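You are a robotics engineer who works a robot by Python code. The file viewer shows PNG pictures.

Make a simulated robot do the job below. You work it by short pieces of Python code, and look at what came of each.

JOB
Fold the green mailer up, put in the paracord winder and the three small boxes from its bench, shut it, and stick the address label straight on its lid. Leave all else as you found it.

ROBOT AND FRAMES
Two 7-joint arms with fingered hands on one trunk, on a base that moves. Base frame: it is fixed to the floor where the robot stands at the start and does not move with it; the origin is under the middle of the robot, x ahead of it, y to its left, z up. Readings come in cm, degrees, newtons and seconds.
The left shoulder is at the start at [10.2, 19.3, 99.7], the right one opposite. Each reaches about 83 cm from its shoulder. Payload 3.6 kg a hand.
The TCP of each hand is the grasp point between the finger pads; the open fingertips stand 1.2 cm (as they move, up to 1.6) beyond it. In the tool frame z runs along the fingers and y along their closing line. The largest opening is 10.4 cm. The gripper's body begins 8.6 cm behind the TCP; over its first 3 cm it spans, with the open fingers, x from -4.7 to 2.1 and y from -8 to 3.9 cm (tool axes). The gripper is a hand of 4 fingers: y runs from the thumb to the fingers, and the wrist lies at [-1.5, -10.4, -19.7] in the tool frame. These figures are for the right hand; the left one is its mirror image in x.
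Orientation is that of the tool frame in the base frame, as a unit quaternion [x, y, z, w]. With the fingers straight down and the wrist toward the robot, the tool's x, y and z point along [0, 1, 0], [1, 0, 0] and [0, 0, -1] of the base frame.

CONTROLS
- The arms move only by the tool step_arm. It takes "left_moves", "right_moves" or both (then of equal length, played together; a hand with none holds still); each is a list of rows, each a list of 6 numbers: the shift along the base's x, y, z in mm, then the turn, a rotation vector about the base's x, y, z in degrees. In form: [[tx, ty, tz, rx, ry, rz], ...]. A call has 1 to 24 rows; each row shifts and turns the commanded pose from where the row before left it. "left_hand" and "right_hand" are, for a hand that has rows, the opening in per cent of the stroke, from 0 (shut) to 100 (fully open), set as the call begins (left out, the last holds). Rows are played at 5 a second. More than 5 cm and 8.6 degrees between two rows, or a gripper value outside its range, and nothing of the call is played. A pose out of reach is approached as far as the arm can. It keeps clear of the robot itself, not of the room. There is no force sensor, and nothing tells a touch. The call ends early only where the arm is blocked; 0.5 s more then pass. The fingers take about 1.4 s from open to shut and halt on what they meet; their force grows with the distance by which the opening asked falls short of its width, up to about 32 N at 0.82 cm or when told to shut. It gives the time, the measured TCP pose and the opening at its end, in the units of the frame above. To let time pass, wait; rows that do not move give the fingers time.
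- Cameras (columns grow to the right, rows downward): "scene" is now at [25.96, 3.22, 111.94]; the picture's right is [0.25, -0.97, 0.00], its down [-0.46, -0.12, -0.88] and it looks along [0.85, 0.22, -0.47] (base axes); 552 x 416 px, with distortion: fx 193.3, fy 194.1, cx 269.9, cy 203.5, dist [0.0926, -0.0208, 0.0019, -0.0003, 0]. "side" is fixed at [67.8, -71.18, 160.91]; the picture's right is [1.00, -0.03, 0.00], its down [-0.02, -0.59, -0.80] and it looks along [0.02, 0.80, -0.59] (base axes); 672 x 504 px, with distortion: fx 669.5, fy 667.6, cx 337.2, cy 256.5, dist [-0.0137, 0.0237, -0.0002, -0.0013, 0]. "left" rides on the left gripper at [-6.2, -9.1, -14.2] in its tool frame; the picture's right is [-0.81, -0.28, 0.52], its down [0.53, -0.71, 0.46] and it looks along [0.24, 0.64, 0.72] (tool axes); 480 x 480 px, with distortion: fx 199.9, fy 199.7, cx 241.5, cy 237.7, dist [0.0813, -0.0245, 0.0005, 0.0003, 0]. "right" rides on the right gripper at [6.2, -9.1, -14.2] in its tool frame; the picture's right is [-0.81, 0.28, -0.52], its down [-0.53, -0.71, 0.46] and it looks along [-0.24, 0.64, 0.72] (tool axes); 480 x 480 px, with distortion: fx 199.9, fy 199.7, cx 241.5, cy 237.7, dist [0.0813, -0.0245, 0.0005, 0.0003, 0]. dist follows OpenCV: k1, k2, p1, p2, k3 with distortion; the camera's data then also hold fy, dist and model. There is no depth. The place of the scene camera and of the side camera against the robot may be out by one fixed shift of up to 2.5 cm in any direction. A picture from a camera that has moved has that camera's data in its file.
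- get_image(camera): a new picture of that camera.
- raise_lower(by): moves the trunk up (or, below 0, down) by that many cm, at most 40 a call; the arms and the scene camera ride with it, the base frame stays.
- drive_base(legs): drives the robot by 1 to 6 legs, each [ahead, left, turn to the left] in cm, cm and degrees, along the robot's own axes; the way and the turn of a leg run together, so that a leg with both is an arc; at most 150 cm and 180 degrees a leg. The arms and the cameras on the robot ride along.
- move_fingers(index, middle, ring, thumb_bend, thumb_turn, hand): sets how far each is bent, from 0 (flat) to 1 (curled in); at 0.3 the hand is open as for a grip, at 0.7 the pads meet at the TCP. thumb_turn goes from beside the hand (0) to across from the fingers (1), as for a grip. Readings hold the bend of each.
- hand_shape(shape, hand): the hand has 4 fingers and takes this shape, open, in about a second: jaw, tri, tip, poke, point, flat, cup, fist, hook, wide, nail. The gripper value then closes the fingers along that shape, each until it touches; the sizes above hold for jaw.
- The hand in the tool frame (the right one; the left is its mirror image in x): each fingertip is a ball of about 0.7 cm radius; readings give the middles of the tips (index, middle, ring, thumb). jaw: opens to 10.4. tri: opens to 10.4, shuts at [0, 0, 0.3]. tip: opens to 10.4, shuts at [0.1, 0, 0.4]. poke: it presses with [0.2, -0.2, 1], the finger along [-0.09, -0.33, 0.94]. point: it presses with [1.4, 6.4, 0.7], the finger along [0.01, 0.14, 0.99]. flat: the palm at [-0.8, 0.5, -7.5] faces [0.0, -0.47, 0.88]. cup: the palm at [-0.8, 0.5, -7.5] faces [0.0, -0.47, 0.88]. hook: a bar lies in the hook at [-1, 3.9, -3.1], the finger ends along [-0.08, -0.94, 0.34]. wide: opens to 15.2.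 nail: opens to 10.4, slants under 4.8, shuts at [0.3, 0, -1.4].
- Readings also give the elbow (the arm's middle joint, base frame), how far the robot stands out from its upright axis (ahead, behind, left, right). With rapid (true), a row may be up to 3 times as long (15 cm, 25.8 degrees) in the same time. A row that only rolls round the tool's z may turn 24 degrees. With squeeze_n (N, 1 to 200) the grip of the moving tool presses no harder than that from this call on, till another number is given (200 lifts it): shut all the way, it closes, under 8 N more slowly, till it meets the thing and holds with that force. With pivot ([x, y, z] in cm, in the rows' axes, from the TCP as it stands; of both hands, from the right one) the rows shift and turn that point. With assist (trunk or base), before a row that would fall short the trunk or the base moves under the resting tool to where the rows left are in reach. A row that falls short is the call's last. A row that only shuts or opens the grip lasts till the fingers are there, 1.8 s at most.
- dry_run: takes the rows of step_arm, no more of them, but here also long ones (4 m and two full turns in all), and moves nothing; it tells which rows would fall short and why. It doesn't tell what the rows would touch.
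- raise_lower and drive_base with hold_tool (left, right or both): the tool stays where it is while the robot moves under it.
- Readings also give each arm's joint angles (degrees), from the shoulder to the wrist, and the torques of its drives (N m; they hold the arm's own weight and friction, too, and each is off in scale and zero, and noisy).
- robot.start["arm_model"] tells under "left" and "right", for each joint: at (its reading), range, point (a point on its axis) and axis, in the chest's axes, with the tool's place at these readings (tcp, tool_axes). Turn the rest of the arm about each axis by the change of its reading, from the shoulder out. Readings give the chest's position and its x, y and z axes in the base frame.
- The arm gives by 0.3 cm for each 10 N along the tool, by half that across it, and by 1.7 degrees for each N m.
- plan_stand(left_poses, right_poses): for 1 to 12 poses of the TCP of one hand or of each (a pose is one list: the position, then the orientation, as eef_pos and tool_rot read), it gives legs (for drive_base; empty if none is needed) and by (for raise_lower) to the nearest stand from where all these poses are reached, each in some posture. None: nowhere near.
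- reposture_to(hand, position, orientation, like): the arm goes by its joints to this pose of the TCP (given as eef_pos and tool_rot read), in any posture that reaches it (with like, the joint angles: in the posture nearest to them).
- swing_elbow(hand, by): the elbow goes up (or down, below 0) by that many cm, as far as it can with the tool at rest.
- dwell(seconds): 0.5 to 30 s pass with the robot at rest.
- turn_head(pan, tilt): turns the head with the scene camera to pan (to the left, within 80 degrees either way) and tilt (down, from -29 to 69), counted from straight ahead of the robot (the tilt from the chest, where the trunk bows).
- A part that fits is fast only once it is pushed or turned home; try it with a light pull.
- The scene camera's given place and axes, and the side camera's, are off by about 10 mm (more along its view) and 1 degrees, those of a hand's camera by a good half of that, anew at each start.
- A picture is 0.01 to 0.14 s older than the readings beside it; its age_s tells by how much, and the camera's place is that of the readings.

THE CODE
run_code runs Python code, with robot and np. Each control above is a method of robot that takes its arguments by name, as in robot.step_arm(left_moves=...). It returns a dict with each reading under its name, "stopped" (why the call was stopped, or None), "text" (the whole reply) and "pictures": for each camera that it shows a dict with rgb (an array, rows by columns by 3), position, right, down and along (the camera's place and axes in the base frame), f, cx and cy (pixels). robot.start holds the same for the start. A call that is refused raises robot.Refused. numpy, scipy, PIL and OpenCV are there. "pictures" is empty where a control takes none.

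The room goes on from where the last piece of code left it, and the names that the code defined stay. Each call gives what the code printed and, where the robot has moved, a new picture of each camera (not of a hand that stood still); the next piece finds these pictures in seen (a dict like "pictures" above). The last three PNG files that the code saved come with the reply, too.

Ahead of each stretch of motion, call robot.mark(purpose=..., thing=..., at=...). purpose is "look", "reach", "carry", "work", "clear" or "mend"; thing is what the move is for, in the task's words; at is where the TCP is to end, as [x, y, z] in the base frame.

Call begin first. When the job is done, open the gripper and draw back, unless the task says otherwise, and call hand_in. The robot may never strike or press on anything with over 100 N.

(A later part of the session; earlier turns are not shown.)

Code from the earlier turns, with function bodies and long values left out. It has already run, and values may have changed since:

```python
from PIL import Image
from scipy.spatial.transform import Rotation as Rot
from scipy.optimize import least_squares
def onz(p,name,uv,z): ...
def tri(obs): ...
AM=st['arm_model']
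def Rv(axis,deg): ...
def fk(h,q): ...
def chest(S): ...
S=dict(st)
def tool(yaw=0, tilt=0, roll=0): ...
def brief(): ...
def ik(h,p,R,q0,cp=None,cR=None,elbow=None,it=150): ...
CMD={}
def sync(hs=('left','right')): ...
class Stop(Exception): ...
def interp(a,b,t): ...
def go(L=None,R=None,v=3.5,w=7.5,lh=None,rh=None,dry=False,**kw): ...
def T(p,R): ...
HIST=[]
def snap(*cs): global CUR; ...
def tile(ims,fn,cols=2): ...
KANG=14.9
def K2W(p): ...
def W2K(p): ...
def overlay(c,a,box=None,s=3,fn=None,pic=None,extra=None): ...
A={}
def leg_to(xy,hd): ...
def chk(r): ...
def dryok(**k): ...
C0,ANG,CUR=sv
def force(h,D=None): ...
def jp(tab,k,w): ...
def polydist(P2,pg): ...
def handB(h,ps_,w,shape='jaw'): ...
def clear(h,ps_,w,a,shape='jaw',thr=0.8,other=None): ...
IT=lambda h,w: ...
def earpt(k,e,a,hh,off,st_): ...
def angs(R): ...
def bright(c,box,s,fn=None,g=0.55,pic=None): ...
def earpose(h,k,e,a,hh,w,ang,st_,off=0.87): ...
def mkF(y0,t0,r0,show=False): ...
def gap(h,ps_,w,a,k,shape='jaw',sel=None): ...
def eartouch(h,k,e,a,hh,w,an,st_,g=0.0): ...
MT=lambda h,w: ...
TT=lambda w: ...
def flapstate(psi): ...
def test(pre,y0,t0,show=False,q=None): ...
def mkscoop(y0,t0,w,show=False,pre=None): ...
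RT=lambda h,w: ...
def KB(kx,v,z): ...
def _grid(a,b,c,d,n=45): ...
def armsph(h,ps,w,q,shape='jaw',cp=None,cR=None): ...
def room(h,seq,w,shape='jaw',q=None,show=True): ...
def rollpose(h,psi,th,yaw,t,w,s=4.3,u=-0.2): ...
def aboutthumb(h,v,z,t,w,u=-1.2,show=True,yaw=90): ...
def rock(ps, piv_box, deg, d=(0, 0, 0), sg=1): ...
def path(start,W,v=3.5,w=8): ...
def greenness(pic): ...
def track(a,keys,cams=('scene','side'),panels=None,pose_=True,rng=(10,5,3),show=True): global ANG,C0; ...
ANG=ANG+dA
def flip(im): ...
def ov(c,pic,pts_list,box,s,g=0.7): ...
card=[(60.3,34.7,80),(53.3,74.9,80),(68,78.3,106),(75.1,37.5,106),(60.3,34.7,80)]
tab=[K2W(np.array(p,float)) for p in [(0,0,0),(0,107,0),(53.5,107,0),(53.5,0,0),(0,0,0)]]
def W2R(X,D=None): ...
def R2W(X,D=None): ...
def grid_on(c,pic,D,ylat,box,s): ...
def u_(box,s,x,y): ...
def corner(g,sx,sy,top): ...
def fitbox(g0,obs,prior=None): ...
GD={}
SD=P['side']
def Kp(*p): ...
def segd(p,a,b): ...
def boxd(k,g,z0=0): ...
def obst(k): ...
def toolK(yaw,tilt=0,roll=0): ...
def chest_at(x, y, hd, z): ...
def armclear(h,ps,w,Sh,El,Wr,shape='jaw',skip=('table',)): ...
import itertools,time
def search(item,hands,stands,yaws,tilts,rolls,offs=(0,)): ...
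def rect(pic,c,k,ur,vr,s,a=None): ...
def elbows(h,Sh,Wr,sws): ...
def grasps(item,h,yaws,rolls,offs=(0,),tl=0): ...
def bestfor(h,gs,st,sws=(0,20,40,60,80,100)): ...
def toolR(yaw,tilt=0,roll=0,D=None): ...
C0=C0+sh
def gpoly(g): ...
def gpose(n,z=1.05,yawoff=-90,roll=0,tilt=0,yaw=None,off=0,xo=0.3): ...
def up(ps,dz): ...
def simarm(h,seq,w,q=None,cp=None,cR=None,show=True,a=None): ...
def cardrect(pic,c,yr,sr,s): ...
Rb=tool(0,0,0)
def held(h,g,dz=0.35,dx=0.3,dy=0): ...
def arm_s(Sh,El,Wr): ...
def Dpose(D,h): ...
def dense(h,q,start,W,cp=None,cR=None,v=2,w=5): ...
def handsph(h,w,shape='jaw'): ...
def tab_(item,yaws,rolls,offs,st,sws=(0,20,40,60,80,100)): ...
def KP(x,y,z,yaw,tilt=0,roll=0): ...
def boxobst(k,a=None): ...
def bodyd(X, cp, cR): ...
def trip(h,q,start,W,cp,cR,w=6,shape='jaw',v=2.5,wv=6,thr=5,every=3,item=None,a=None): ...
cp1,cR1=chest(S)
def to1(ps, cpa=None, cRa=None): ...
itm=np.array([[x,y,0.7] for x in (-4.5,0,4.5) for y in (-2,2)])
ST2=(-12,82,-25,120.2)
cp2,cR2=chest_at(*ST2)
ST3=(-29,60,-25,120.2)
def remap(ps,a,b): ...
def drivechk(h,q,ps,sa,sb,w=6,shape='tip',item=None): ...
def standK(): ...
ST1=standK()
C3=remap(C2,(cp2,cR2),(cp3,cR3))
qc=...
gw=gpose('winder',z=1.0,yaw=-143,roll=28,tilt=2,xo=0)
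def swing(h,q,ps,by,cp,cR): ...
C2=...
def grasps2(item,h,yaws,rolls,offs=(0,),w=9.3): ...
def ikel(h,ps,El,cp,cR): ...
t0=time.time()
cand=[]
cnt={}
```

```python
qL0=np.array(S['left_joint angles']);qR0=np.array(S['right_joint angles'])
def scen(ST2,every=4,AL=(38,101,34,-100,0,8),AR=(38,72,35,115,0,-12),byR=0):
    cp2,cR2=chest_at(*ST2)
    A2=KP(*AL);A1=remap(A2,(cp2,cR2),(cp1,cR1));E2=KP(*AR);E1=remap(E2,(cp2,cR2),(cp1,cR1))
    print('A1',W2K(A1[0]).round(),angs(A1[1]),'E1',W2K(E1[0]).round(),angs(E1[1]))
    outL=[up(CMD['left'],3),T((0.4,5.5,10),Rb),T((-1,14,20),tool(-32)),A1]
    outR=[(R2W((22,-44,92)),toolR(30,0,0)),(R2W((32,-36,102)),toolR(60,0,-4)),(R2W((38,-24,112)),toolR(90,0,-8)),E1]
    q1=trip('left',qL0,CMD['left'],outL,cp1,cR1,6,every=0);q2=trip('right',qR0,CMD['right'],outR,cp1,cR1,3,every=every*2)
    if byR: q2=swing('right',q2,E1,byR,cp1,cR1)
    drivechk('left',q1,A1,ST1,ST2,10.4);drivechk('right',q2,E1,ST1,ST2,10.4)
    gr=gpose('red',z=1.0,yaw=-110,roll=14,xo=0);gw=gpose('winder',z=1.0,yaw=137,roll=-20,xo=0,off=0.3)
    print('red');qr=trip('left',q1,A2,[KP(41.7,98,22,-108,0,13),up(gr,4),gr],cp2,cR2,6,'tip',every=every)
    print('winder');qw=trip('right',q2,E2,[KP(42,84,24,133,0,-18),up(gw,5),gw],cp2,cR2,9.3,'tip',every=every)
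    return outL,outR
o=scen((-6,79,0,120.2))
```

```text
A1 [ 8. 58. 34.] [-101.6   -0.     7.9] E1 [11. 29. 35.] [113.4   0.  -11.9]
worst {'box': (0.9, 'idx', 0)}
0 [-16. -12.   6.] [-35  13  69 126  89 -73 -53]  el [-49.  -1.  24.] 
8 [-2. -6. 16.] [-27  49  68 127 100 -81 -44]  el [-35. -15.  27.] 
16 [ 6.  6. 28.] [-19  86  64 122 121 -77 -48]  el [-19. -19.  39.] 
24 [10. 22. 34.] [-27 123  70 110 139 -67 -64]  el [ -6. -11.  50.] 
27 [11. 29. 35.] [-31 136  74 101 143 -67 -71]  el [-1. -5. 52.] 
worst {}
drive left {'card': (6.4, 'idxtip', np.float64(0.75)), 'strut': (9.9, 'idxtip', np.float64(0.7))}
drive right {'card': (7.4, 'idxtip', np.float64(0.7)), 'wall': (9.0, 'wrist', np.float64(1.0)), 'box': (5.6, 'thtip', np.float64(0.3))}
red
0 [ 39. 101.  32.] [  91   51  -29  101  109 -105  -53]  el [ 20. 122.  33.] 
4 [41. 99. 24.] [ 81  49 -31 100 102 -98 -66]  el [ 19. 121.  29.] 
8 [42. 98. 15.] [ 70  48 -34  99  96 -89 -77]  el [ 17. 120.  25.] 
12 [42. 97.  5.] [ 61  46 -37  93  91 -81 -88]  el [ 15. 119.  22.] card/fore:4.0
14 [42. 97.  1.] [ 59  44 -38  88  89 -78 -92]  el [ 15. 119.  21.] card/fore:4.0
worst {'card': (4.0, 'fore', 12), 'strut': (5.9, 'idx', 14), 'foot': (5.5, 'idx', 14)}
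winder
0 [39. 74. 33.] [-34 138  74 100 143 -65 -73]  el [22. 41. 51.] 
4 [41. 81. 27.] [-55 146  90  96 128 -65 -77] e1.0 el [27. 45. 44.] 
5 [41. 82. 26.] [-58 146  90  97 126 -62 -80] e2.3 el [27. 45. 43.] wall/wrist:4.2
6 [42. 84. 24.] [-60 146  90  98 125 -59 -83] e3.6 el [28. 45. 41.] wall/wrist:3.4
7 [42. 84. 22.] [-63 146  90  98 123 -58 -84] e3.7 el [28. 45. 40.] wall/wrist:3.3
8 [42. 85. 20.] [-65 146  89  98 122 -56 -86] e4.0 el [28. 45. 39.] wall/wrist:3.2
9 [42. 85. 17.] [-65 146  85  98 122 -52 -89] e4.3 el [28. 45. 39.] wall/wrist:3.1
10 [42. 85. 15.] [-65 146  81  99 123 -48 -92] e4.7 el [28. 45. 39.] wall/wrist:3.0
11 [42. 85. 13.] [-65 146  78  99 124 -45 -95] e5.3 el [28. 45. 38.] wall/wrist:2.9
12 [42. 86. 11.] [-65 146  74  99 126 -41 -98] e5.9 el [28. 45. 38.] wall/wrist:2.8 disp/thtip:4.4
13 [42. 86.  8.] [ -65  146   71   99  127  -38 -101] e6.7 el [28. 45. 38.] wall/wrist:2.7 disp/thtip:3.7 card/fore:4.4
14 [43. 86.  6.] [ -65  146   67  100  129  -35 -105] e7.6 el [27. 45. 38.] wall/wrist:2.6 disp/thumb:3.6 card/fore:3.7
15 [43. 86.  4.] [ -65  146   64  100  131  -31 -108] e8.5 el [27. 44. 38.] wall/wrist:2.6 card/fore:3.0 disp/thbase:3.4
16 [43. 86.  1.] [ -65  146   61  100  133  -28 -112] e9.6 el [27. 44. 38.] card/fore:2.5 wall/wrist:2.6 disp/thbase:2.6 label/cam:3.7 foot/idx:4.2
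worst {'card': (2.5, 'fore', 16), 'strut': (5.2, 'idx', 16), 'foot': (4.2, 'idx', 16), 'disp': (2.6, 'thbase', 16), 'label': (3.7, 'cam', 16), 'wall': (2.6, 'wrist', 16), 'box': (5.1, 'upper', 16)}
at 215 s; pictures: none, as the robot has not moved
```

```python
def scen(ST2,outR0,every=4,AL=(38,101,34,-100,0,8),AR=(38,72,35,115,0,-12),byR=0,byL=0):
    cp2,cR2=chest_at(*ST2)
    A2=KP(*AL);A1=remap(A2,(cp2,cR2),(cp1,cR1));E2=KP(*AR);E1=remap(E2,(cp2,cR2),(cp1,cR1))
    print('A1',W2K(A1[0]).round(),angs(A1[1]),'E1',W2K(E1[0]).round(),angs(E1[1]))
    outL=[up(CMD['left'],3),T((0.4,5.5,10),Rb),T((-1,16,20),tool(-32)),A1]
    outR=outR0+[E1]
    q1=trip('left',qL0,CMD['left'],outL,cp1,cR1,6,every=0);q2=trip('right',qR0,CMD['right'],outR,cp1,cR1,3,every=every*2)
    if byR: q2=swing('right',q2,E1,byR,cp1,cR1)
    drivechk('left',q1,A1,ST1,ST2,10.4);drivechk('right',q2,E1,ST1,ST2,10.4)
    gr=gpose('red',z=1.0,yaw=-110,roll=14,xo=0);gw=gpose('winder',z=1.0,yaw=137,roll=-20,xo=0,off=0.3)
    print('red');qr=trip('left',q1,A2,[KP(41.7,98,22,-108,0,13),up(gr,4),gr],cp2,cR2,6,'tip',every=0)
    print('winder');qw=trip('right',q2,E2,[KP(42,84,24,133,0,-18),up(gw,5),gw],cp2,cR2,9.3,'tip',every=every)
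    return outL,outR
oR=[(R2W((24,-38,88)),toolR(40,0,0)),(R2W((37,-22,93)),toolR(80,0,-4)),(R2W((41,-12,103)),toolR(100,0,-8))]
o=scen((-6,79,0,120.2),oR)
o=scen((-6,79,0,120.2),oR,byR=9)
```

```text
A1 [ 8. 58. 34.] [-101.6   -0.     7.9] E1 [11. 29. 35.] [113.4   0.  -11.9]
worst {'box': (0.9, 'idx', 0)}
0 [-16. -12.   5.] [-35  12  68 127  88 -73 -54]  el [-49.  -0.  24.] 
8 [-2. -0.  9.] [-20  44  48 132  88 -76 -46]  el [-35. -13.  24.] 
16 [ 7. 15. 15.] [ 43  59 -12 126  92 -82 -43]  el [-14. -13.  25.] 
24 [10. 26. 29.] [  86   34  -29  111   99 -103  -42]  el [ 2. -1. 28.] 
27 [11. 29. 35.] [  97   27  -31  101  102 -108  -45]  el [ 5.  3. 33.] 
worst {}
drive left {'card': (6.4, 'idxtip', np.float64(0.75)), 'strut': (9.9, 'idxtip', np.float64(0.7))}
drive right {'card': (7.4, 'idxtip', np.float64(0.7)), 'wall': (9.0, 'wrist', np.float64(1.0)), 'box': (-1.8, 'fore', np.float64(0.75))}
red
worst {'card': (4.0, 'fore', 14), 'strut': (5.9, 'idx', 14), 'foot': (5.5, 'idx', 14)}
winder
0 [39. 74. 33.] [  96   25  -32  100  100 -107  -48]  el [28. 48. 32.] box/upper:2.5
4 [41. 81. 27.] [  92   17  -39   93   93 -101  -64]  el [29. 53. 29.] card/fore:2.9 box/upper:4.2
8 [42. 85. 20.] [ 86  12 -45  86  87 -96 -78]  el [28. 55. 26.] card/fore:-0.0 wall/wrist:3.2
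12 [42. 86. 11.] [ 78  12 -49  81  83 -89 -89]  el [26. 56. 22.] card/fore:-0.4 wall/wrist:2.8 box/fore:2.9 disp/thtip:4.4
16 [43. 86.  1.] [  73    9  -52   70   79  -81 -102]  el [24. 57. 19.] card/fore:-1.6 box/fore:1.2 wall/wrist:2.6 disp/thbase:2.6 strut/fore:3.3 label/cam:3.7 foot/idx:4.2
worst {'card': (-1.6, 'fore', 16), 'strut': (3.3, 'fore', 16), 'foot': (4.2, 'idx', 16), 'disp': (2.6, 'thbase', 16), 'label': (3.7, 'cam', 16), 'wall': (2.6, 'wrist', 16), 'box': (1.2, 'fore', 16)}
A1 [ 8. 58. 34.] [-101.6   -0.     7.9] E1 [11. 29. 35.] [113.4   0.  -11.9]
worst {'box': (0.9, 'idx', 0)}
0 [-16. -12.   5.] [-35  12  68 127  88 -73 -54]  el [-49.  -0.  24.] 
8 [-2. -0.  9.] [-20  44  48 132  88 -76 -46]  el [-35. -13.  24.] 
16 [ 7. 15. 15.] [ 43  59 -12 126  92 -82 -43]  el [-14. -13.  25.] 
24 [10. 26. 29.] [  86   34  -29  111   99 -103  -42]  el [ 2. -1. 28.] 
27 [11. 29. 35.] [  97   27  -31  101  102 -108  -45]  el [ 5.  3. 33.] 
worst {}
swung to 106.0 [119.  43. -66. 101. 122. -84. -55.] [ 2. -4. 42.] 0.0
drive left {'card': (6.4, 'idxtip', np.float64(0.75)), 'strut': (9.9, 'idxtip', np.float64(0.7))}
drive right {'card': (7.4, 'idxtip', np.float64(0.7)), 'wall': (9.0, 'wrist', np.float64(1.0)), 'box': (5.6, 'thtip', np.float64(0.3))}
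red
worst {'card': (4.0, 'fore', 14), 'strut': (5.9, 'idx', 14), 'foot': (5.5, 'idx', 14)}
winder
0 [39. 74. 33.] [118  41 -67 100 120 -82 -57]  el [26. 41. 41.] 
4 [41. 81. 27.] [111  30 -71  93 115 -78 -70]  el [29. 47. 38.] 
8 [42. 85. 20.] [104  23 -75  86 110 -74 -81]  el [30. 50. 34.] wall/wrist:3.2
12 [42. 86. 11.] [ 96  20 -78  81 106 -68 -91]  el [29. 52. 30.] wall/wrist:2.8 card/fore:3.6 box/upper:3.8 disp/thtip:4.4
16 [43. 86.  1.] [  88   16  -81   70  104  -64 -102]  el [28. 54. 25.] card/fore:1.0 wall/wrist:2.6 disp/thbase:2.6 label/cam:3.7 box/upper:4.1 foot/idx:4.2
worst {'card': (1.0, 'fore', 16), 'strut': (5.2, 'idx', 16), 'foot': (4.2, 'idx', 16), 'disp': (2.6, 'thbase', 16), 'label': (3.7, 'cam', 16), 'wall': (2.6, 'wrist', 16), 'box': (3.8, 'upper', 12)}
at 215 s; pictures: none, as the robot has not moved
```

```python
for ST,by in (((-6,79,0,120.2),16),((-6,79,0,120.2),21),((-8,78,8,120.2),18)):
    print('=====',ST,by);o=scen(ST,oR,byR=by,every=8)
```

```text
===== (-6, 79, 0, 120.2) 16
A1 [ 8. 58. 34.] [-101.6   -0.     7.9] E1 [11. 29. 35.] [113.4   0.  -11.9]
worst {'box': (0.9, 'idx', 0)}
0 [-16. -12.   5.] [-35  12  68 127  88 -73 -54]  el [-49.  -0.  24.] 
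16 [ 7. 15. 15.] [ 43  59 -12 126  92 -82 -43]  el [-14. -13.  25.] 
27 [11. 29. 35.] [  97   27  -31  101  102 -108  -45]  el [ 5.  3. 33.] 
worst {}
swung to 86.0 [140.  46. -94. 101. 136. -71. -65.] [-0. -5. 49.] 0.0
drive left {'card': (6.4, 'idxtip', np.float64(0.75)), 'strut': (9.9, 'idxtip', np.float64(0.7))}
drive right {'card': (7.4, 'idxtip', np.float64(0.7)), 'wall': (9.0, 'wrist', np.float64(1.0)), 'box': (5.6, 'thtip', np.float64(0.3))}
red
worst {'card': (4.0, 'fore', 14), 'strut': (5.9, 'idx', 14), 'foot': (5.5, 'idx', 14)}
winder
0 [39. 74. 33.] [138  43 -94 100 135 -70 -68]  el [23. 41. 48.] 
8 [42. 85. 20.] [120  24 -97  86 128 -61 -89]  el [30. 50. 41.] wall/wrist:3.2
16 [43. 86.  1.] [ 100   16 -101   70  123  -53 -108]  el [30. 54. 30.] card/fore:2.3 wall/wrist:2.6 disp/thbase:2.6 label/cam:3.7 foot/idx:4.2
worst {'card': (2.3, 'fore', 16), 'strut': (5.2, 'idx', 16), 'foot': (4.2, 'idx', 16), 'disp': (2.6, 'thbase', 16), 'label': (3.7, 'cam', 16), 'wall': (2.6, 'wrist', 16), 'box': (5.8, 'upper', 16)}
===== (-6, 79, 0, 120.2) 21
A1 [ 8. 58. 34.] [-101.6   -0.     7.9] E1 [11. 29. 35.] [113.4   0.  -11.9]
worst {'box': (0.9, 'idx', 0)}
0 [-16. -12.   5.] [-35  12  68 127  88 -73 -54]  el [-49.  -0.  24.] 
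16 [ 7. 15. 15.] [ 43  59 -12 126  92 -82 -43]  el [-14. -13.  25.] 
27 [11. 29. 35.] [  97   27  -31  101  102 -108  -45]  el [ 5.  3. 33.] 
worst {}
swung to 72.0 [ 154.   43. -113.  101.  148.  -65.  -74.] [-2. -5. 54.] 0.0
drive left {'card': (6.4, 'idxtip', np.float64(0.75)), 'strut': (9.9, 'idxtip', np.float64(0.7))}
drive right {'card': (7.4, 'idxtip', np.float64(0.7)), 'wall': (9.0, 'wrist', np.float64(1.0)), 'box': (5.6, 'thtip', np.float64(0.3))}
red
worst {'card': (4.0, 'fore', 14), 'strut': (5.9, 'idx', 14), 'foot': (5.5, 'idx', 14)}
winder
0 [39. 74. 33.] [ 151   41 -113  100  148  -63  -77]  el [22. 41. 53.] 
8 [42. 85. 20.] [ 129   22 -111   86  143  -54  -98]  el [30. 51. 45.] wall/wrist:3.2
16 [43. 86.  1.] [ 107   14 -114   70  138  -47 -115]  el [31. 55. 33.] wall/wrist:2.6 disp/thbase:2.6 label/cam:3.7 card/fore:3.7 foot/idx:4.2
worst {'card': (3.7, 'fore', 16), 'strut': (5.2, 'idx', 16), 'foot': (4.2, 'idx', 16), 'disp': (2.6, 'thbase', 16), 'label': (3.7, 'cam', 16), 'wall': (2.6, 'wrist', 16)}
===== (-8, 78, 8, 120.2) 18
A1 [13. 53. 34.] [-109.6    0.     7.9] E1 [13. 24. 35.] [105.4   0.  -11.9]
worst {'box': (0.9, 'idx', 0)}
0 [-16. -12.   5.] [-35  12  68 127  88 -73 -54]  el [-49.  -0.  24.] 
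16 [ 7. 15. 15.] [ 43  59 -12 126  92 -82 -43]  el [-14. -13.  25.] 
26 [13. 24. 35.] [  95   34  -27  102  103 -108  -44]  el [ 3. -1. 32.] 
worst {}
swung to 82.0 [ 149.   53. -106.  102.  139.  -69.  -67.] [-4. -9. 50.] 0.0
drive left {'card': (6.4, 'idxtip', np.float64(0.65)), 'strut': (9.9, 'idxtip', np.float64(0.55)), 'box': (8.7, 'idxtip', np.float64(0.05))}
drive right {'card': (7.5, 'idxtip', np.float64(0.7)), 'wall': (9.0, 'wrist', np.float64(1.0)), 'box': (5.6, 'thtip', np.float64(0.25))}
red
worst {'card': (2.7, 'fore', 14), 'strut': (5.9, 'idx', 14), 'foot': (5.5, 'idx', 14)}
winder
0 [39. 74. 33.] [ 147   50 -106  102  139  -67  -70]  el [23. 40. 50.] 
8 [42. 85. 20.] [ 125   32 -106   88  135  -56  -92]  el [30. 50. 43.] wall/wrist:3.2
16 [43. 86.  1.] [ 104   23 -107   72  131  -48 -111]  el [31. 54. 32.] wall/wrist:2.6 disp/thbase:2.6 card/fore:3.7 label/cam:3.7 foot/idx:4.2
worst {'card': (3.7, 'fore', 16), 'strut': (5.2, 'idx', 16), 'foot': (4.2, 'idx', 16), 'disp': (2.6, 'thbase', 16), 'label': (3.7, 'cam', 16), 'wall': (2.6, 'wrist', 16)}
at 215 s; pictures: none, as the robot has not moved
```

```python
ST2=(-6,78.3,0,120.2);cp2,cR2=chest_at(*ST2)
outL,outR=scen(ST2,oR,byR=21,every=0)
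outR=[interp(CMD['right'],outR[0],0.55),interp(outR[0],outR[1],0.35),interp(outR[1],outR[2],0.4),outR[3]]
q2=trip('right',qR0,CMD['right'],outR,cp1,cR1,3,every=6)
L0=CMD['left']
if dryok(L=outL,R=outR):
  try:
    robot.mark(purpose='clear',thing='yellow small box',at=list(map(float,outL[1][0].round(1))))
    r=go(L=[L0],lh=41,squeeze_n=200)
    r=go(L=outL[:2],R=outR[:2],v=[3,4],w=8.2)
    robot.mark(purpose='reach',thing='red small box and paracord winder',at=list(map(float,gpose('red')[0].round(1))))
    r=go(L=outL[2:],R=outR[2:],v=4,w=8.2)
  except Stop as e: print('STOP',e)
  brief();snap()
```

```text
A1 [ 8. 59. 34.] [-101.6   -0.     7.9] E1 [11. 30. 35.] [113.4   0.  -11.9]
worst {'box': (0.9, 'idx', 0)}
worst {}
swung to 72.0 [ 153.   42. -113.  101.  147.  -64.  -73.] [-2. -4. 54.] 0.0
drive left {'card': (6.4, 'idxtip', np.float64(0.75)), 'strut': (9.9, 'idxtip', np.float64(0.7))}
drive right {'card': (7.4, 'idxtip', np.float64(0.7)), 'wall': (9.0, 'wrist', np.float64(1.0)), 'box': (5.6, 'thtip', np.float64(0.3))}
red
worst {'card': (3.8, 'fore', 14), 'strut': (5.9, 'idx', 14), 'foot': (5.5, 'idx', 14)}
winder
worst {'card': (3.7, 'fore', 16), 'strut': (5.2, 'idx', 16), 'foot': (4.2, 'idx', 16), 'disp': (2.6, 'thbase', 16), 'label': (3.7, 'cam', 16), 'wall': (2.6, 'wrist', 16)}
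0 [-16. -12.   5.] [-35  12  68 127  88 -73 -54]  el [-49.  -0.  24.] 
6 [-5. -3.  8.] [-26  34  55 133  86 -76 -47]  el [-40. -10.  23.] 
12 [ 2.  8. 13.] [ -4  64  28 133  92 -70 -41]  el [-25. -17.  27.] 
18 [ 8. 19. 19.] [ 60  53 -21 124  94 -89 -41]  el [ -8. -10.  25.] 
24 [10. 27. 31.] [  90   33  -30  109  101 -104  -42]  el [ 3. -0. 30.] 
26 [11. 30. 35.] [  98   27  -32  101  102 -107  -45]  el [ 5.  3. 33.] 
worst {}
dry 24 every row is in reach
left fingertips at the last pose, as now bent (base frame): [[57.4, 27.1, 113.4], [59.0, 27.4, 113.7], [60.5, 28.1, 114.4], [56.6, 33.3, 113.6]]
right fingertips at the last pose, as now bent (base frame): [[66.2, 4.0, 114.5], [67.3, 5.1, 114.9], [68.2, 6.3, 115.6], [69.9, 1.2, 114.7]]
t 222.6 stop None robot [24.87, -8.17, 22.5] chest [28.97, -6.36, 120.33] bow 23.8
left B [-0.1  24.06 33.93] w 6.28 wide q [95.6, 54.2, -32.7, 98.8, 113.0, -104.6, -52.3] elbow [-18.13  45.4   35.28]
right B [-1.12 -5.01 35.01] w 3.17 jaw q [101.2, 30.7, -38.7, 100.9, 106.0, -101.8, -46.0] elbow [-12.14 -31.62  34.88]
at 223 s; pictures: scene, right, left, side
```

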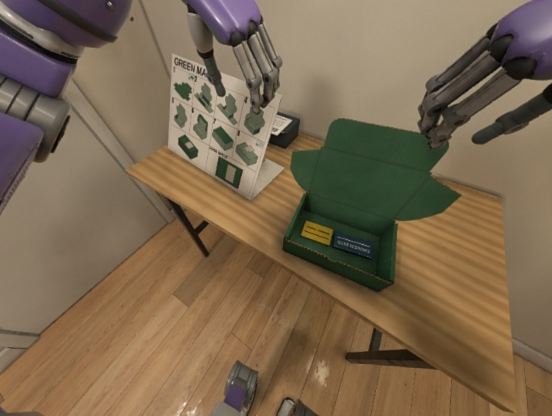

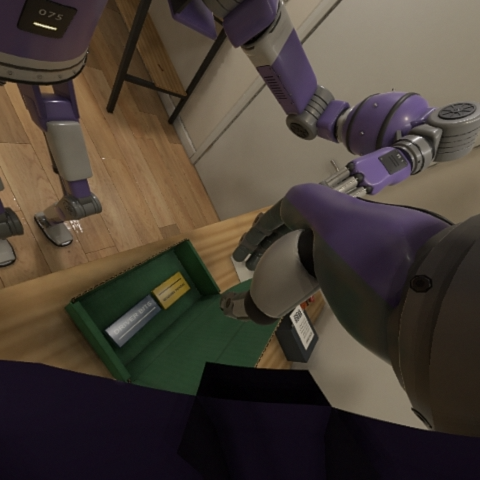

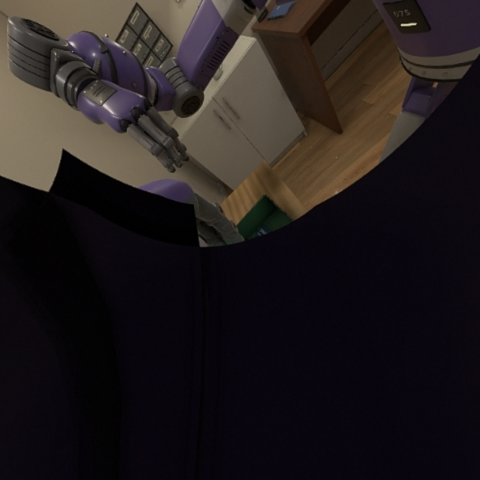

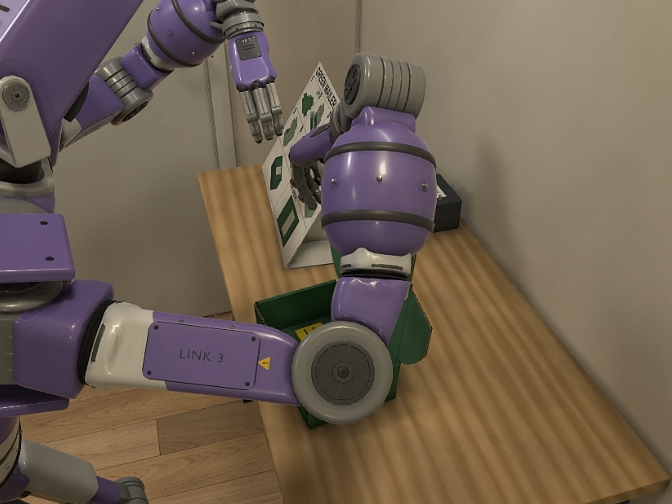

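```python
gw=gpose('winder',z=1.0,yaw=137,roll=-20,xo=0,off=0.3);gr=gpose('red',z=1.0,yaw=-110,roll=14,xo=0)
robot.mark(purpose='reach',thing='paracord winder',at=list(map(float,gw[0].round(1))))
try:
    r=robot.swing_elbow(hand='right',by=19);chk(r);print(r['text'][:200])
    r=robot.hand_shape(shape='tip',hand='right');chk(r)
except Stop as e: print('STOP',e)
brief();sync();ST1=standK();cp1,cR1=chest(S)
qL0=np.array(S['left_joint angles']);qR0=np.array(S['right_joint angles'])
drivechk('left',qL0,CMD['left'],ST1,ST2,6.3,'jaw');drivechk('right',qR0,CMD['right'],ST1,ST2,10.4)
E2=remap(CMD['right'],(cp1,cR1),(cp2,cR2));A2=remap(CMD['left'],(cp1,cR1),(cp2,cR2))
qw=trip('right',qR0,E2,[KP(42,84,24,133,0,-18),up(gw,5),gw],cp2,cR2,9.3,'tip',every=4)
qr=trip('left',qL0,A2,[KP(41.7,98,22,-108,0,13),up(gr,4),gr],cp2,cR2,6,'jaw',every=4)
leg=leg_to(Kp(ST2[0],ST2[1],0),ST2[2]+KANG);print(leg,S['right_fingertips'],S['stands out'])
```

```text
t: 224.6
left_eef_pos: [57.32, 29.84, 113.86]
left_tool_rot: [0.992, 0.104, 0.069, -0.008]
left_width: 6.28
left_shape: wide
left_bend: [0.46, 0.46, 0.46, 0.46, 0.99]
left_fingertips: [[-0.53, 3.8, 0.
t 225.5 stop None robot [24.88, -8.17, 22.5] chest [28.97, -6.3, 120.15] bow 24.0
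left B [-0.1  24.05 33.89] w 6.28 wide q [95.9, 54.1, -32.5, 98.8, 113.0, -104.8, -52.0] elbow [-18.36  45.58  35.04]
right B [-1.09 -5.06 34.94] w 9.34 tip q [153.7, 42.3, -112.8, 100.9, 147.6, -64.0, -73.3] elbow [-19.65 -36.51  53.71]
drive left {'card': (6.3, 'idxtip', np.float64(0.75)), 'strut': (9.8, 'idxtip', np.float64(0.7)), 'wall': (9.9, 'wrist', np.float64(1.0))}
drive right {'card': (7.4, 'idxtip', np.float64(0.7)), 'wall': (9.0, 'wrist', np.float64(1.0)), 'box': (5.6, 'thtip', np.float64(0.3))}
0 [39. 74. 34.] [ 151   40 -112  100  147  -62  -76]  el [22. 41. 53.] 
4 [41. 81. 27.] [ 139   28 -110   92  145  -57  -87]  el [27. 47. 50.] 
8 [42. 85. 20.] [ 129   21 -111   85  142  -54  -97]  el [30. 51. 45.] wall/wrist:3.2
12 [42. 86. 11.] [ 118   17 -113   80  139  -49 -105]  el [31. 52. 40.] wall/wrist:2.8 disp/thtip:4.4
16 [43. 86.  1.] [ 106   12 -113   69  138  -47 -114]  el [31. 55. 33.] wall/wrist:2.6 disp/thbase:2.6 label/cam:3.7 card/fore:3.7 foot/idx:4.2
worst {'card': (3.7, 'fore', 16), 'strut': (5.2, 'idx', 16), 'foot': (4.2, 'idx', 16), 'disp': (2.6, 'thbase', 16), 'label': (3.7, 'cam', 16), 'wall': (2.6, 'wrist', 16)}
0 [ 39. 101.  32.] [  93   54  -33   99  111 -103  -55]  el [ 19. 122.  34.] 
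4 [41. 99. 24.] [ 83  52 -35 100 105 -95 -67]  el [ 19. 121.  30.] 
8 [42. 98. 15.] [ 73  51 -38  98  99 -87 -78]  el [ 17. 121.  27.] 
12 [42. 97.  5.] [ 64  48 -41  92  94 -79 -89]  el [ 16. 120.  23.] card/fore:4.1
14 [42. 97.  1.] [ 61  46 -43  88  92 -76 -93]  el [ 15. 119.  22.] card/fore:4.1
worst {'card': (4.1, 'fore', 14), 'strut': (5.8, 'idx', 14), 'foot': (5.0, 'idx', 14)}
[30.4, 46.1, -7.6] [[-0.05, 5.81, 0.28], [-0.85, -0.32, -4.37], [-2.44, -0.83, -5.16], [0.04, -6.01, 0.16]] [51.8, 26.0, 51.3, 45.7]
at 226 s; pictures: scene, right, side
```

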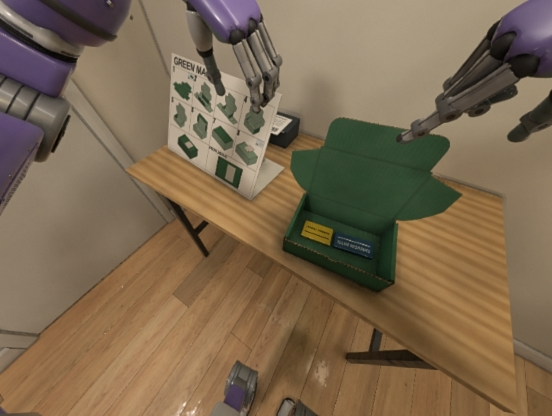

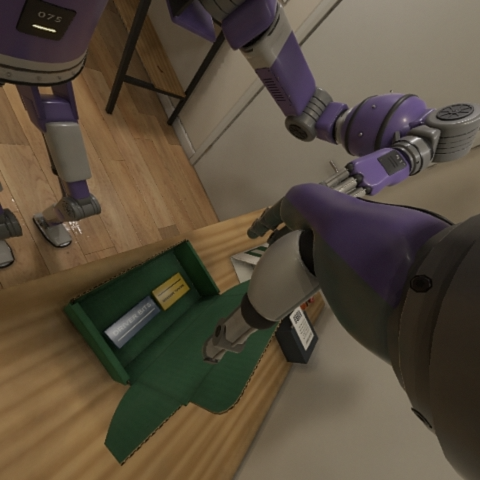

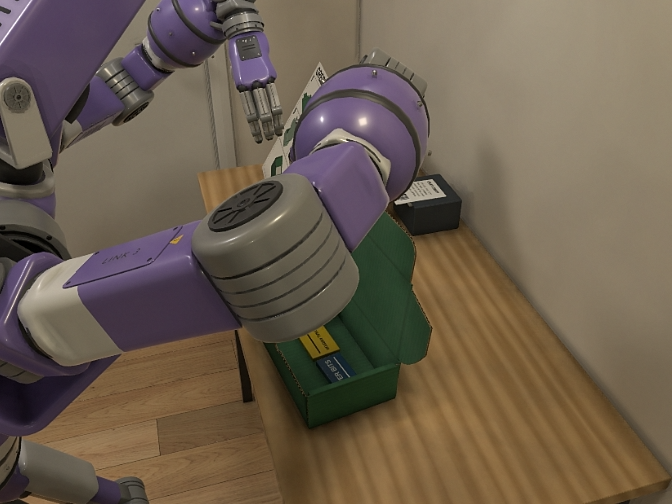

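```python
snap()
print([W2K(onz(CUR['scene'],'scene',np.array(uv,float),0)[0]).round() for uv in [(168,222),(45,335),(100,285)]])
print(standK(),leg)
```

```text
[array([  8., 145., -80.]), array([-70., 142., -80.]), array([-42., 142., -80.])]
(np.float64(-33.24341572292656), np.float64(30.283665008225466), 7.6, 120.15) [30.4, 46.1, -7.6]
at 228 s; pictures: none, as the robot has not moved
```

```python
robot.mark(purpose='reach',thing='paracord winder',at=list(map(float,gw[0].round(1))))
try:
    r=robot.drive_base(legs=[leg]);chk(r)
    r=robot.turn_head(pan=0,tilt=52);chk(r)
except Stop as e: print('STOP',e)
sync();brief();print(standK(),W2K(CMD['left'][0]),W2K(CMD['right'][0]))
snap()
Lg2=[(gpoly(GD[n]),'magenta') for n in ('red','winder','disp','label')]+[(card,'cyan')]
tile([ov('left',CUR['left'],Lg2,(0,0,480,480),1.7),ov('right',CUR['right'],Lg2,(0,0,480,480),1.7)],'a.png',2)
ov('scene',CUR['scene'],Lg2+[(tab,'yellow')],(0,0,552,416),2.4).save('b.png')
```

```text
!! stopped in leg 1: the robot was blocked (the scanner: something stands in the base's way); the commanded pose is now the measured one [('stopped', "stopped in leg 1: the robot was blocked (the scanner: something stands in the base's way); the commanded pose is now the measured one"), ('text', "t: 236.2\nleft_eef_pos: [75.66, 77.01, 114.11]\nleft_tool_rot: [0.997, 0.04, 0.071, -0.003]\nleft_width: 6.28\nleft_shape: wide\nleft_bend: [0.46, 0.46, 0.46, 0.46, 0.99]\nleft_fingertips: [[-0.53, 3.8, 0.44], [1.2, 3.76, 0.42], [2.77, 3.95, 0.02], [-0.06, -3.92, 0.31]]\nleft_joint angles: [95.9, 54.1, -32.5, 98.8, 113.0, -104.8, -52.0]\nleft_joint torques: [15.2, 3.08, 4.89, 1.52, 0.26, 0.5, -0.16]\nleft_elbow: [52.26, 92.41, 114.88]\nright_eef_pos: [82.98, 48.82, 115.03]\nright_tool_rot: [-0.337, 0.936, 0.034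, 0.097]\nright_width: 9.32\nright_shape: tip\nright_bend: [0.31, 0.93, 0.95, 0.34, 0.98]\nright_fingertips: [[-0.01, 5.83, 0.17], [-0.76, -0.38, -4.67], [-2.44, -0.73, -5.48], [-0.01, -6.02, 0.18]]\nright_joint angles: [153.7, 42.3, -112.8, 100.9, 147.6, -64.0, -73.3]\nright_joint torques: [11.95, -1.84, 6.63, -2.7, 0.46, 0.27, 0.09]\nright_elbow: [74.23, 13.75, 133.64]\ntrunk travel left (down, up): [-42.5, 11.1]\nrobot x, y, heading: [38.67, 43.51, 14.8]\nstands out: [51.8, 26.0, 51.3, 45.7]\nchest position: [43.1, 44.87, 120.13]\nchest axes: [[0.869, 0.229, -0.4385], [-0.2548, 0.967, 0.0], [0.424, 0.1118, 0.8987]]\nhead pan, tilt: [25.0, 52.0]\nstopped in leg 1: the robot was blocked (the scanner: something stands in the base's way); the commanded pose is now the measured one"), ('t', 236.2), ('left_eef_pos', [75.66, 77.01, 114.11]), ('left_tool_rot', [0.997, 0.04, 0.071, -0.003]), ('left_width', 6.28), ('left_shape', 'wide'), ('left_bend', [0.46, 0.46, 0.46, 0.46, 0.99]), ('left_fingertips', [[-0.53, 3.8, 0.44], [1.2, 3.76, 0.42], [2.77, 3.95, 0.02], [-0.06, -3.92, 0.31]]), ('left_joint angles', [95.9, 54.1, -32.5, 98.8, 113.0, -104.8, -52.0]), ('left_joint torques', [15.2, 3.08, 4.89, 1.52, 0.26, 0.5, -0.16]), ('left_elbow', [52.26, 92.41, 114.88]), ('right_eef_pos', [82.98, 48.82, 115.03]), ('right_tool_rot', [-0.337, 0.936, 0.034, 0.097]), ('right_width', 9.32), ('right_shape', 'tip'), ('right_bend', [0.31, 0.93, 0.95, 0.34, 0.98]), ('right_fingertips', [[-0.01, 5.83, 0.17], [-0.76, -0.38, -4.67], [-2.44, -0.73, -5.48], [-0.01, -6.02, 0.18]]), ('right_joint angles', [153.7, 42.3, -112.8, 100.9, 147.6, -64.0, -73.3]), ('right_joint torques', [11.95, -1.84, 6.63, -2.7, 0.46, 0.27, 0.09]), ('right_elbow', [74.23, 13.75, 133.64]), ('trunk travel left (down, up)', [-42.5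, 11.1]), ('robot x, y, heading', [38.67, 43.51, 14.8]), ('stands out', [51.8, 26.0, 51.3, 45.7]), ('chest position', [43.1, 44.87, 120.13]), ('chest axes', [[0.869, 0.229, -0.4385], [-0.2548, 0.967, 0.0], [0.424, 0.1118, 0.8987]]), ('head pan, tilt', [25.0, 52.0]), ('stopped in leg 1', "the robot was blocked (the scanner: something stands in the base's way); the commanded pose is now the measured one"), ('pictures', {})]
STOP 
t 236.2 stop stopped in leg 1: the robot was blocked (the scanner: something stands in the base's way); the commanded pose is now the measured one robot [38.67, 43.51, 14.8] chest [43.1, 44.87, 120.13] bow 25.1
left B [35.71 59.83 34.16] w 6.28 wide q [95.9, 54.1, -32.5, 98.8, 113.0, -104.8, -52.0] elbow [20.51 83.36 34.93]
right B [31.04 31.08 35.08] w 9.32 tip q [153.7, 42.3, -112.8, 100.9, 147.6, -64.0, -73.3] elbow [ 8.88  2.52 53.69]
(np.float64(-6.628466838850712), np.float64(76.6801195699485), -0.09999999999999964, 120.13) [37.73 99.54 34.21] [37.56 70.42 35.13]
at 236 s; pictures: scene, right, left, side, a.png, b.png
```

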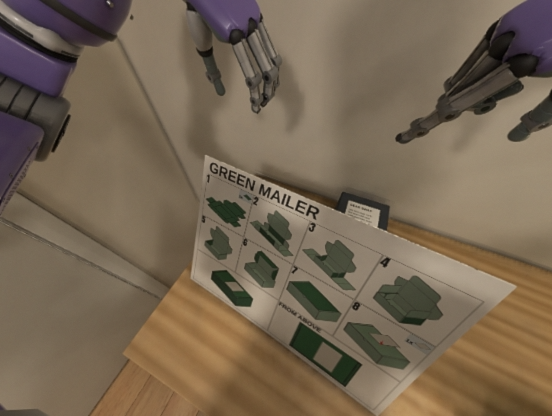

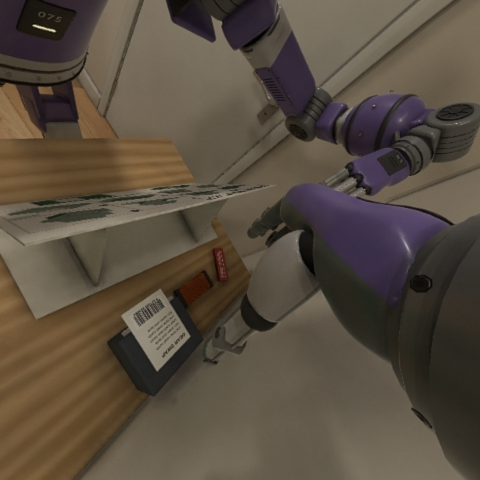

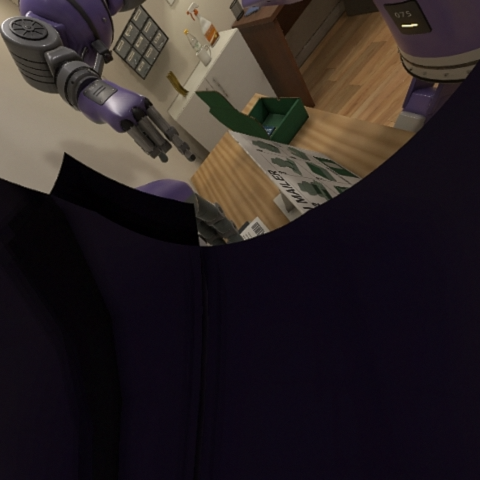

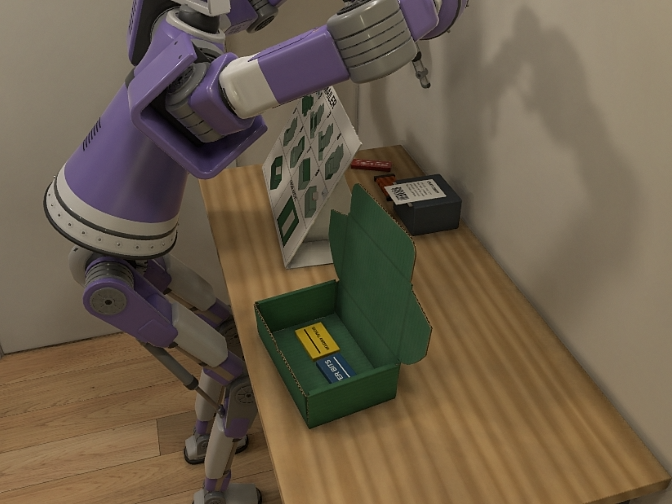

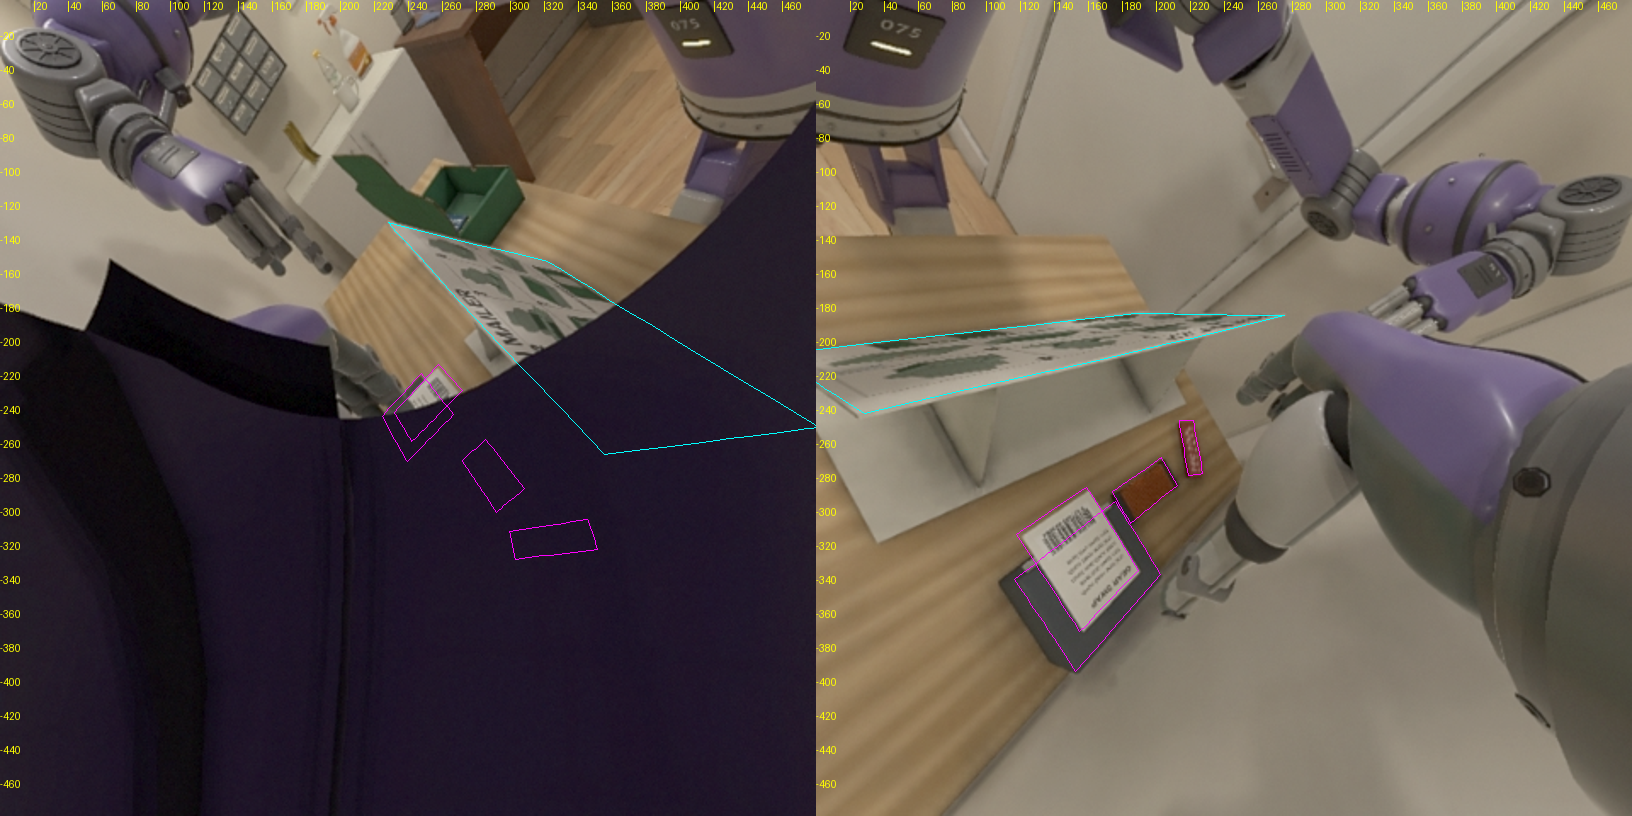

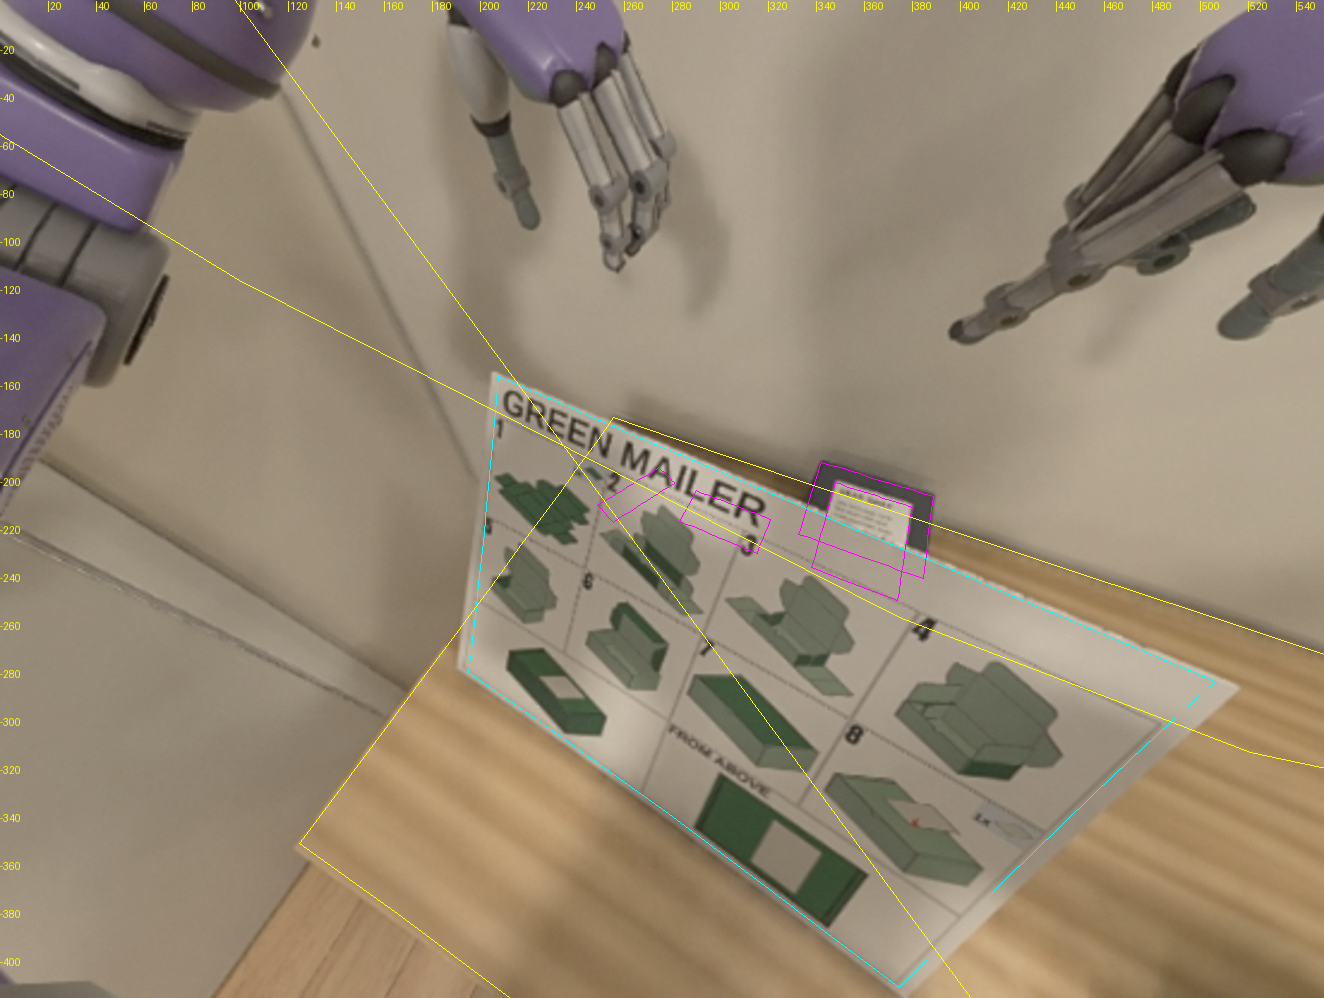

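```python
pb_=[c['side'] for D,c in HIST if abs(D['t']-215.3)<0.2][0];pc_=HIST[-2][1]['side'];pa_=CUR['side']
def diffim(a,b,box,s):
    x=a['rgb'].astype(float).mean(2);y=b['rgb'].astype(float).mean(2);x*=np.median(y)/np.median(x)
    im=np.dstack([x,y,y]);im=(255*(im.clip(0,255)/255)**0.6).astype(np.uint8)
    return Image.fromarray(im).crop(box).resize((int((box[2]-box[0])*s),int((box[3]-box[1])*s)),Image.BICUBIC)
pd_=[c['side'] for D,c in HIST if abs(D['t']-210.7)<0.2][0]
tile([diffim(pd_,pa_,(220,130,480,440),3),diffim(pc_,pa_,(220,130,480,440),3)],'a.png',2)
print(C0,ANG,A['B'],A['lid'],A['F'])
sv=(C0.copy(),ANG);track(A,['F','B','lid'],('side',),rng=(7,4,3));overlay('side',A,(200,80,480,440),3,'b.png')
```

```text
[67.12  7.86 79.95] 23.78916993043479 85.9 -1.1 85.0
{'F': 87.0, 'B': 85.9, 'lid': -1.3} [67.39  7.96 79.95] 23.16 n 248 med 0.2 K [12.  34.9  0. ]
at 236 s; pictures: a.png, b.png
```

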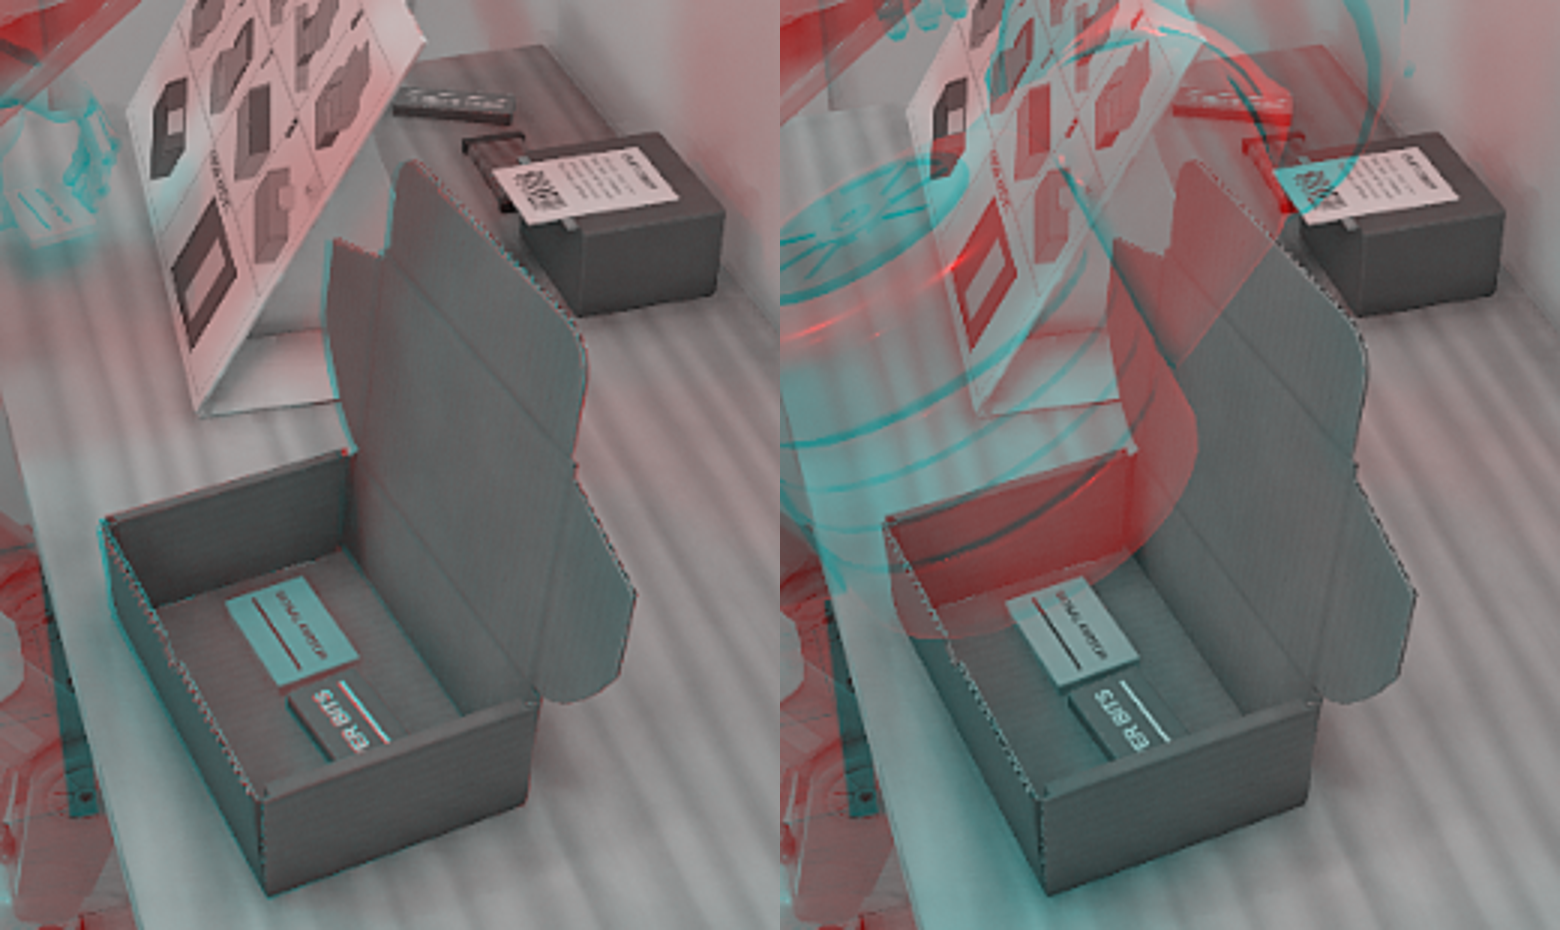

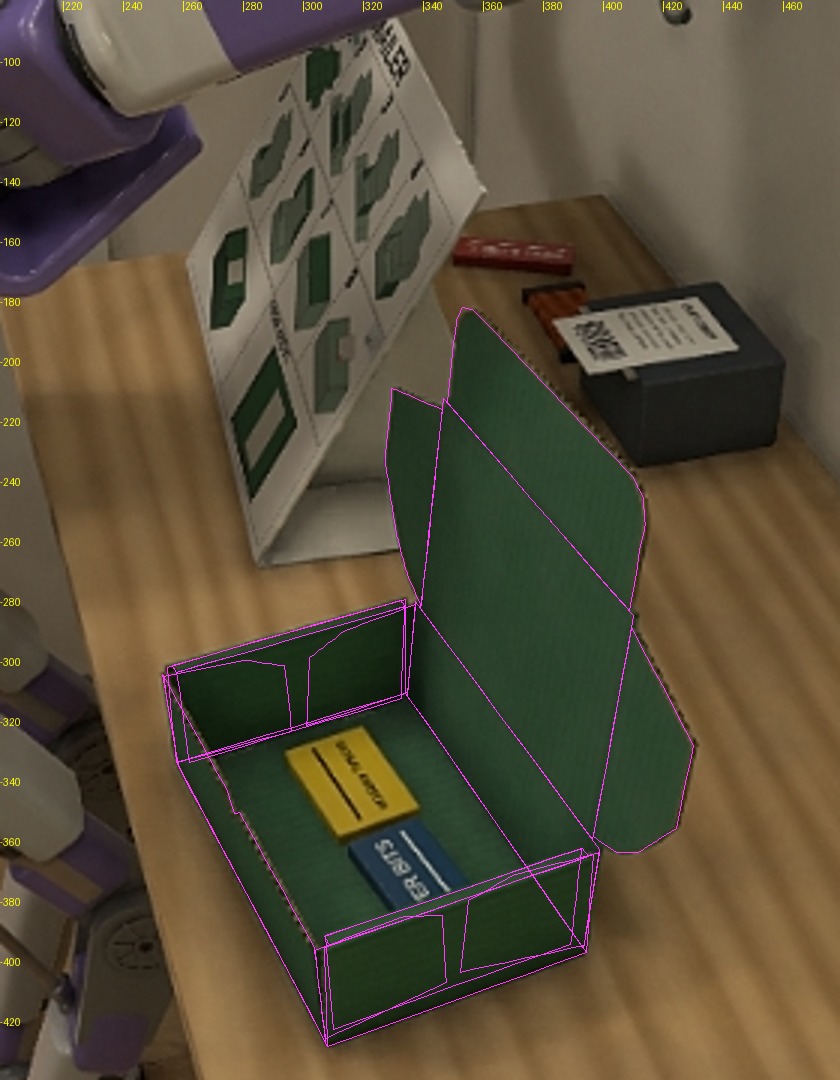

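```python
SC=CUR['scene'];RC=CUR['right'];LCc=CUR['left']
for n,obs in dict(tr=[(SC,'scene',np.array([516.5,286.3])),(SD,'side',np.array([361.5,142.5])),(RC,'right',np.array([24,244.5]))],tl=[(SC,'scene',np.array([204.5,154])),(SD,'side',np.array([319.5,61])),(RC,'right',np.array([276,184.5]))]).items():
    X,e=tri(obs);print(n,W2K(X).round(1),e)
ov('right',RC,Lg2,(100,230,240,400),6.5).save('a.png')
```

```text
tr [26.9 61.1 26.4] [3.0, 1.0, 4.6]
tl [ 30.6 103.3  26.2] [1.2, 0.7, 0.5]
at 236 s; pictures: a.png
```

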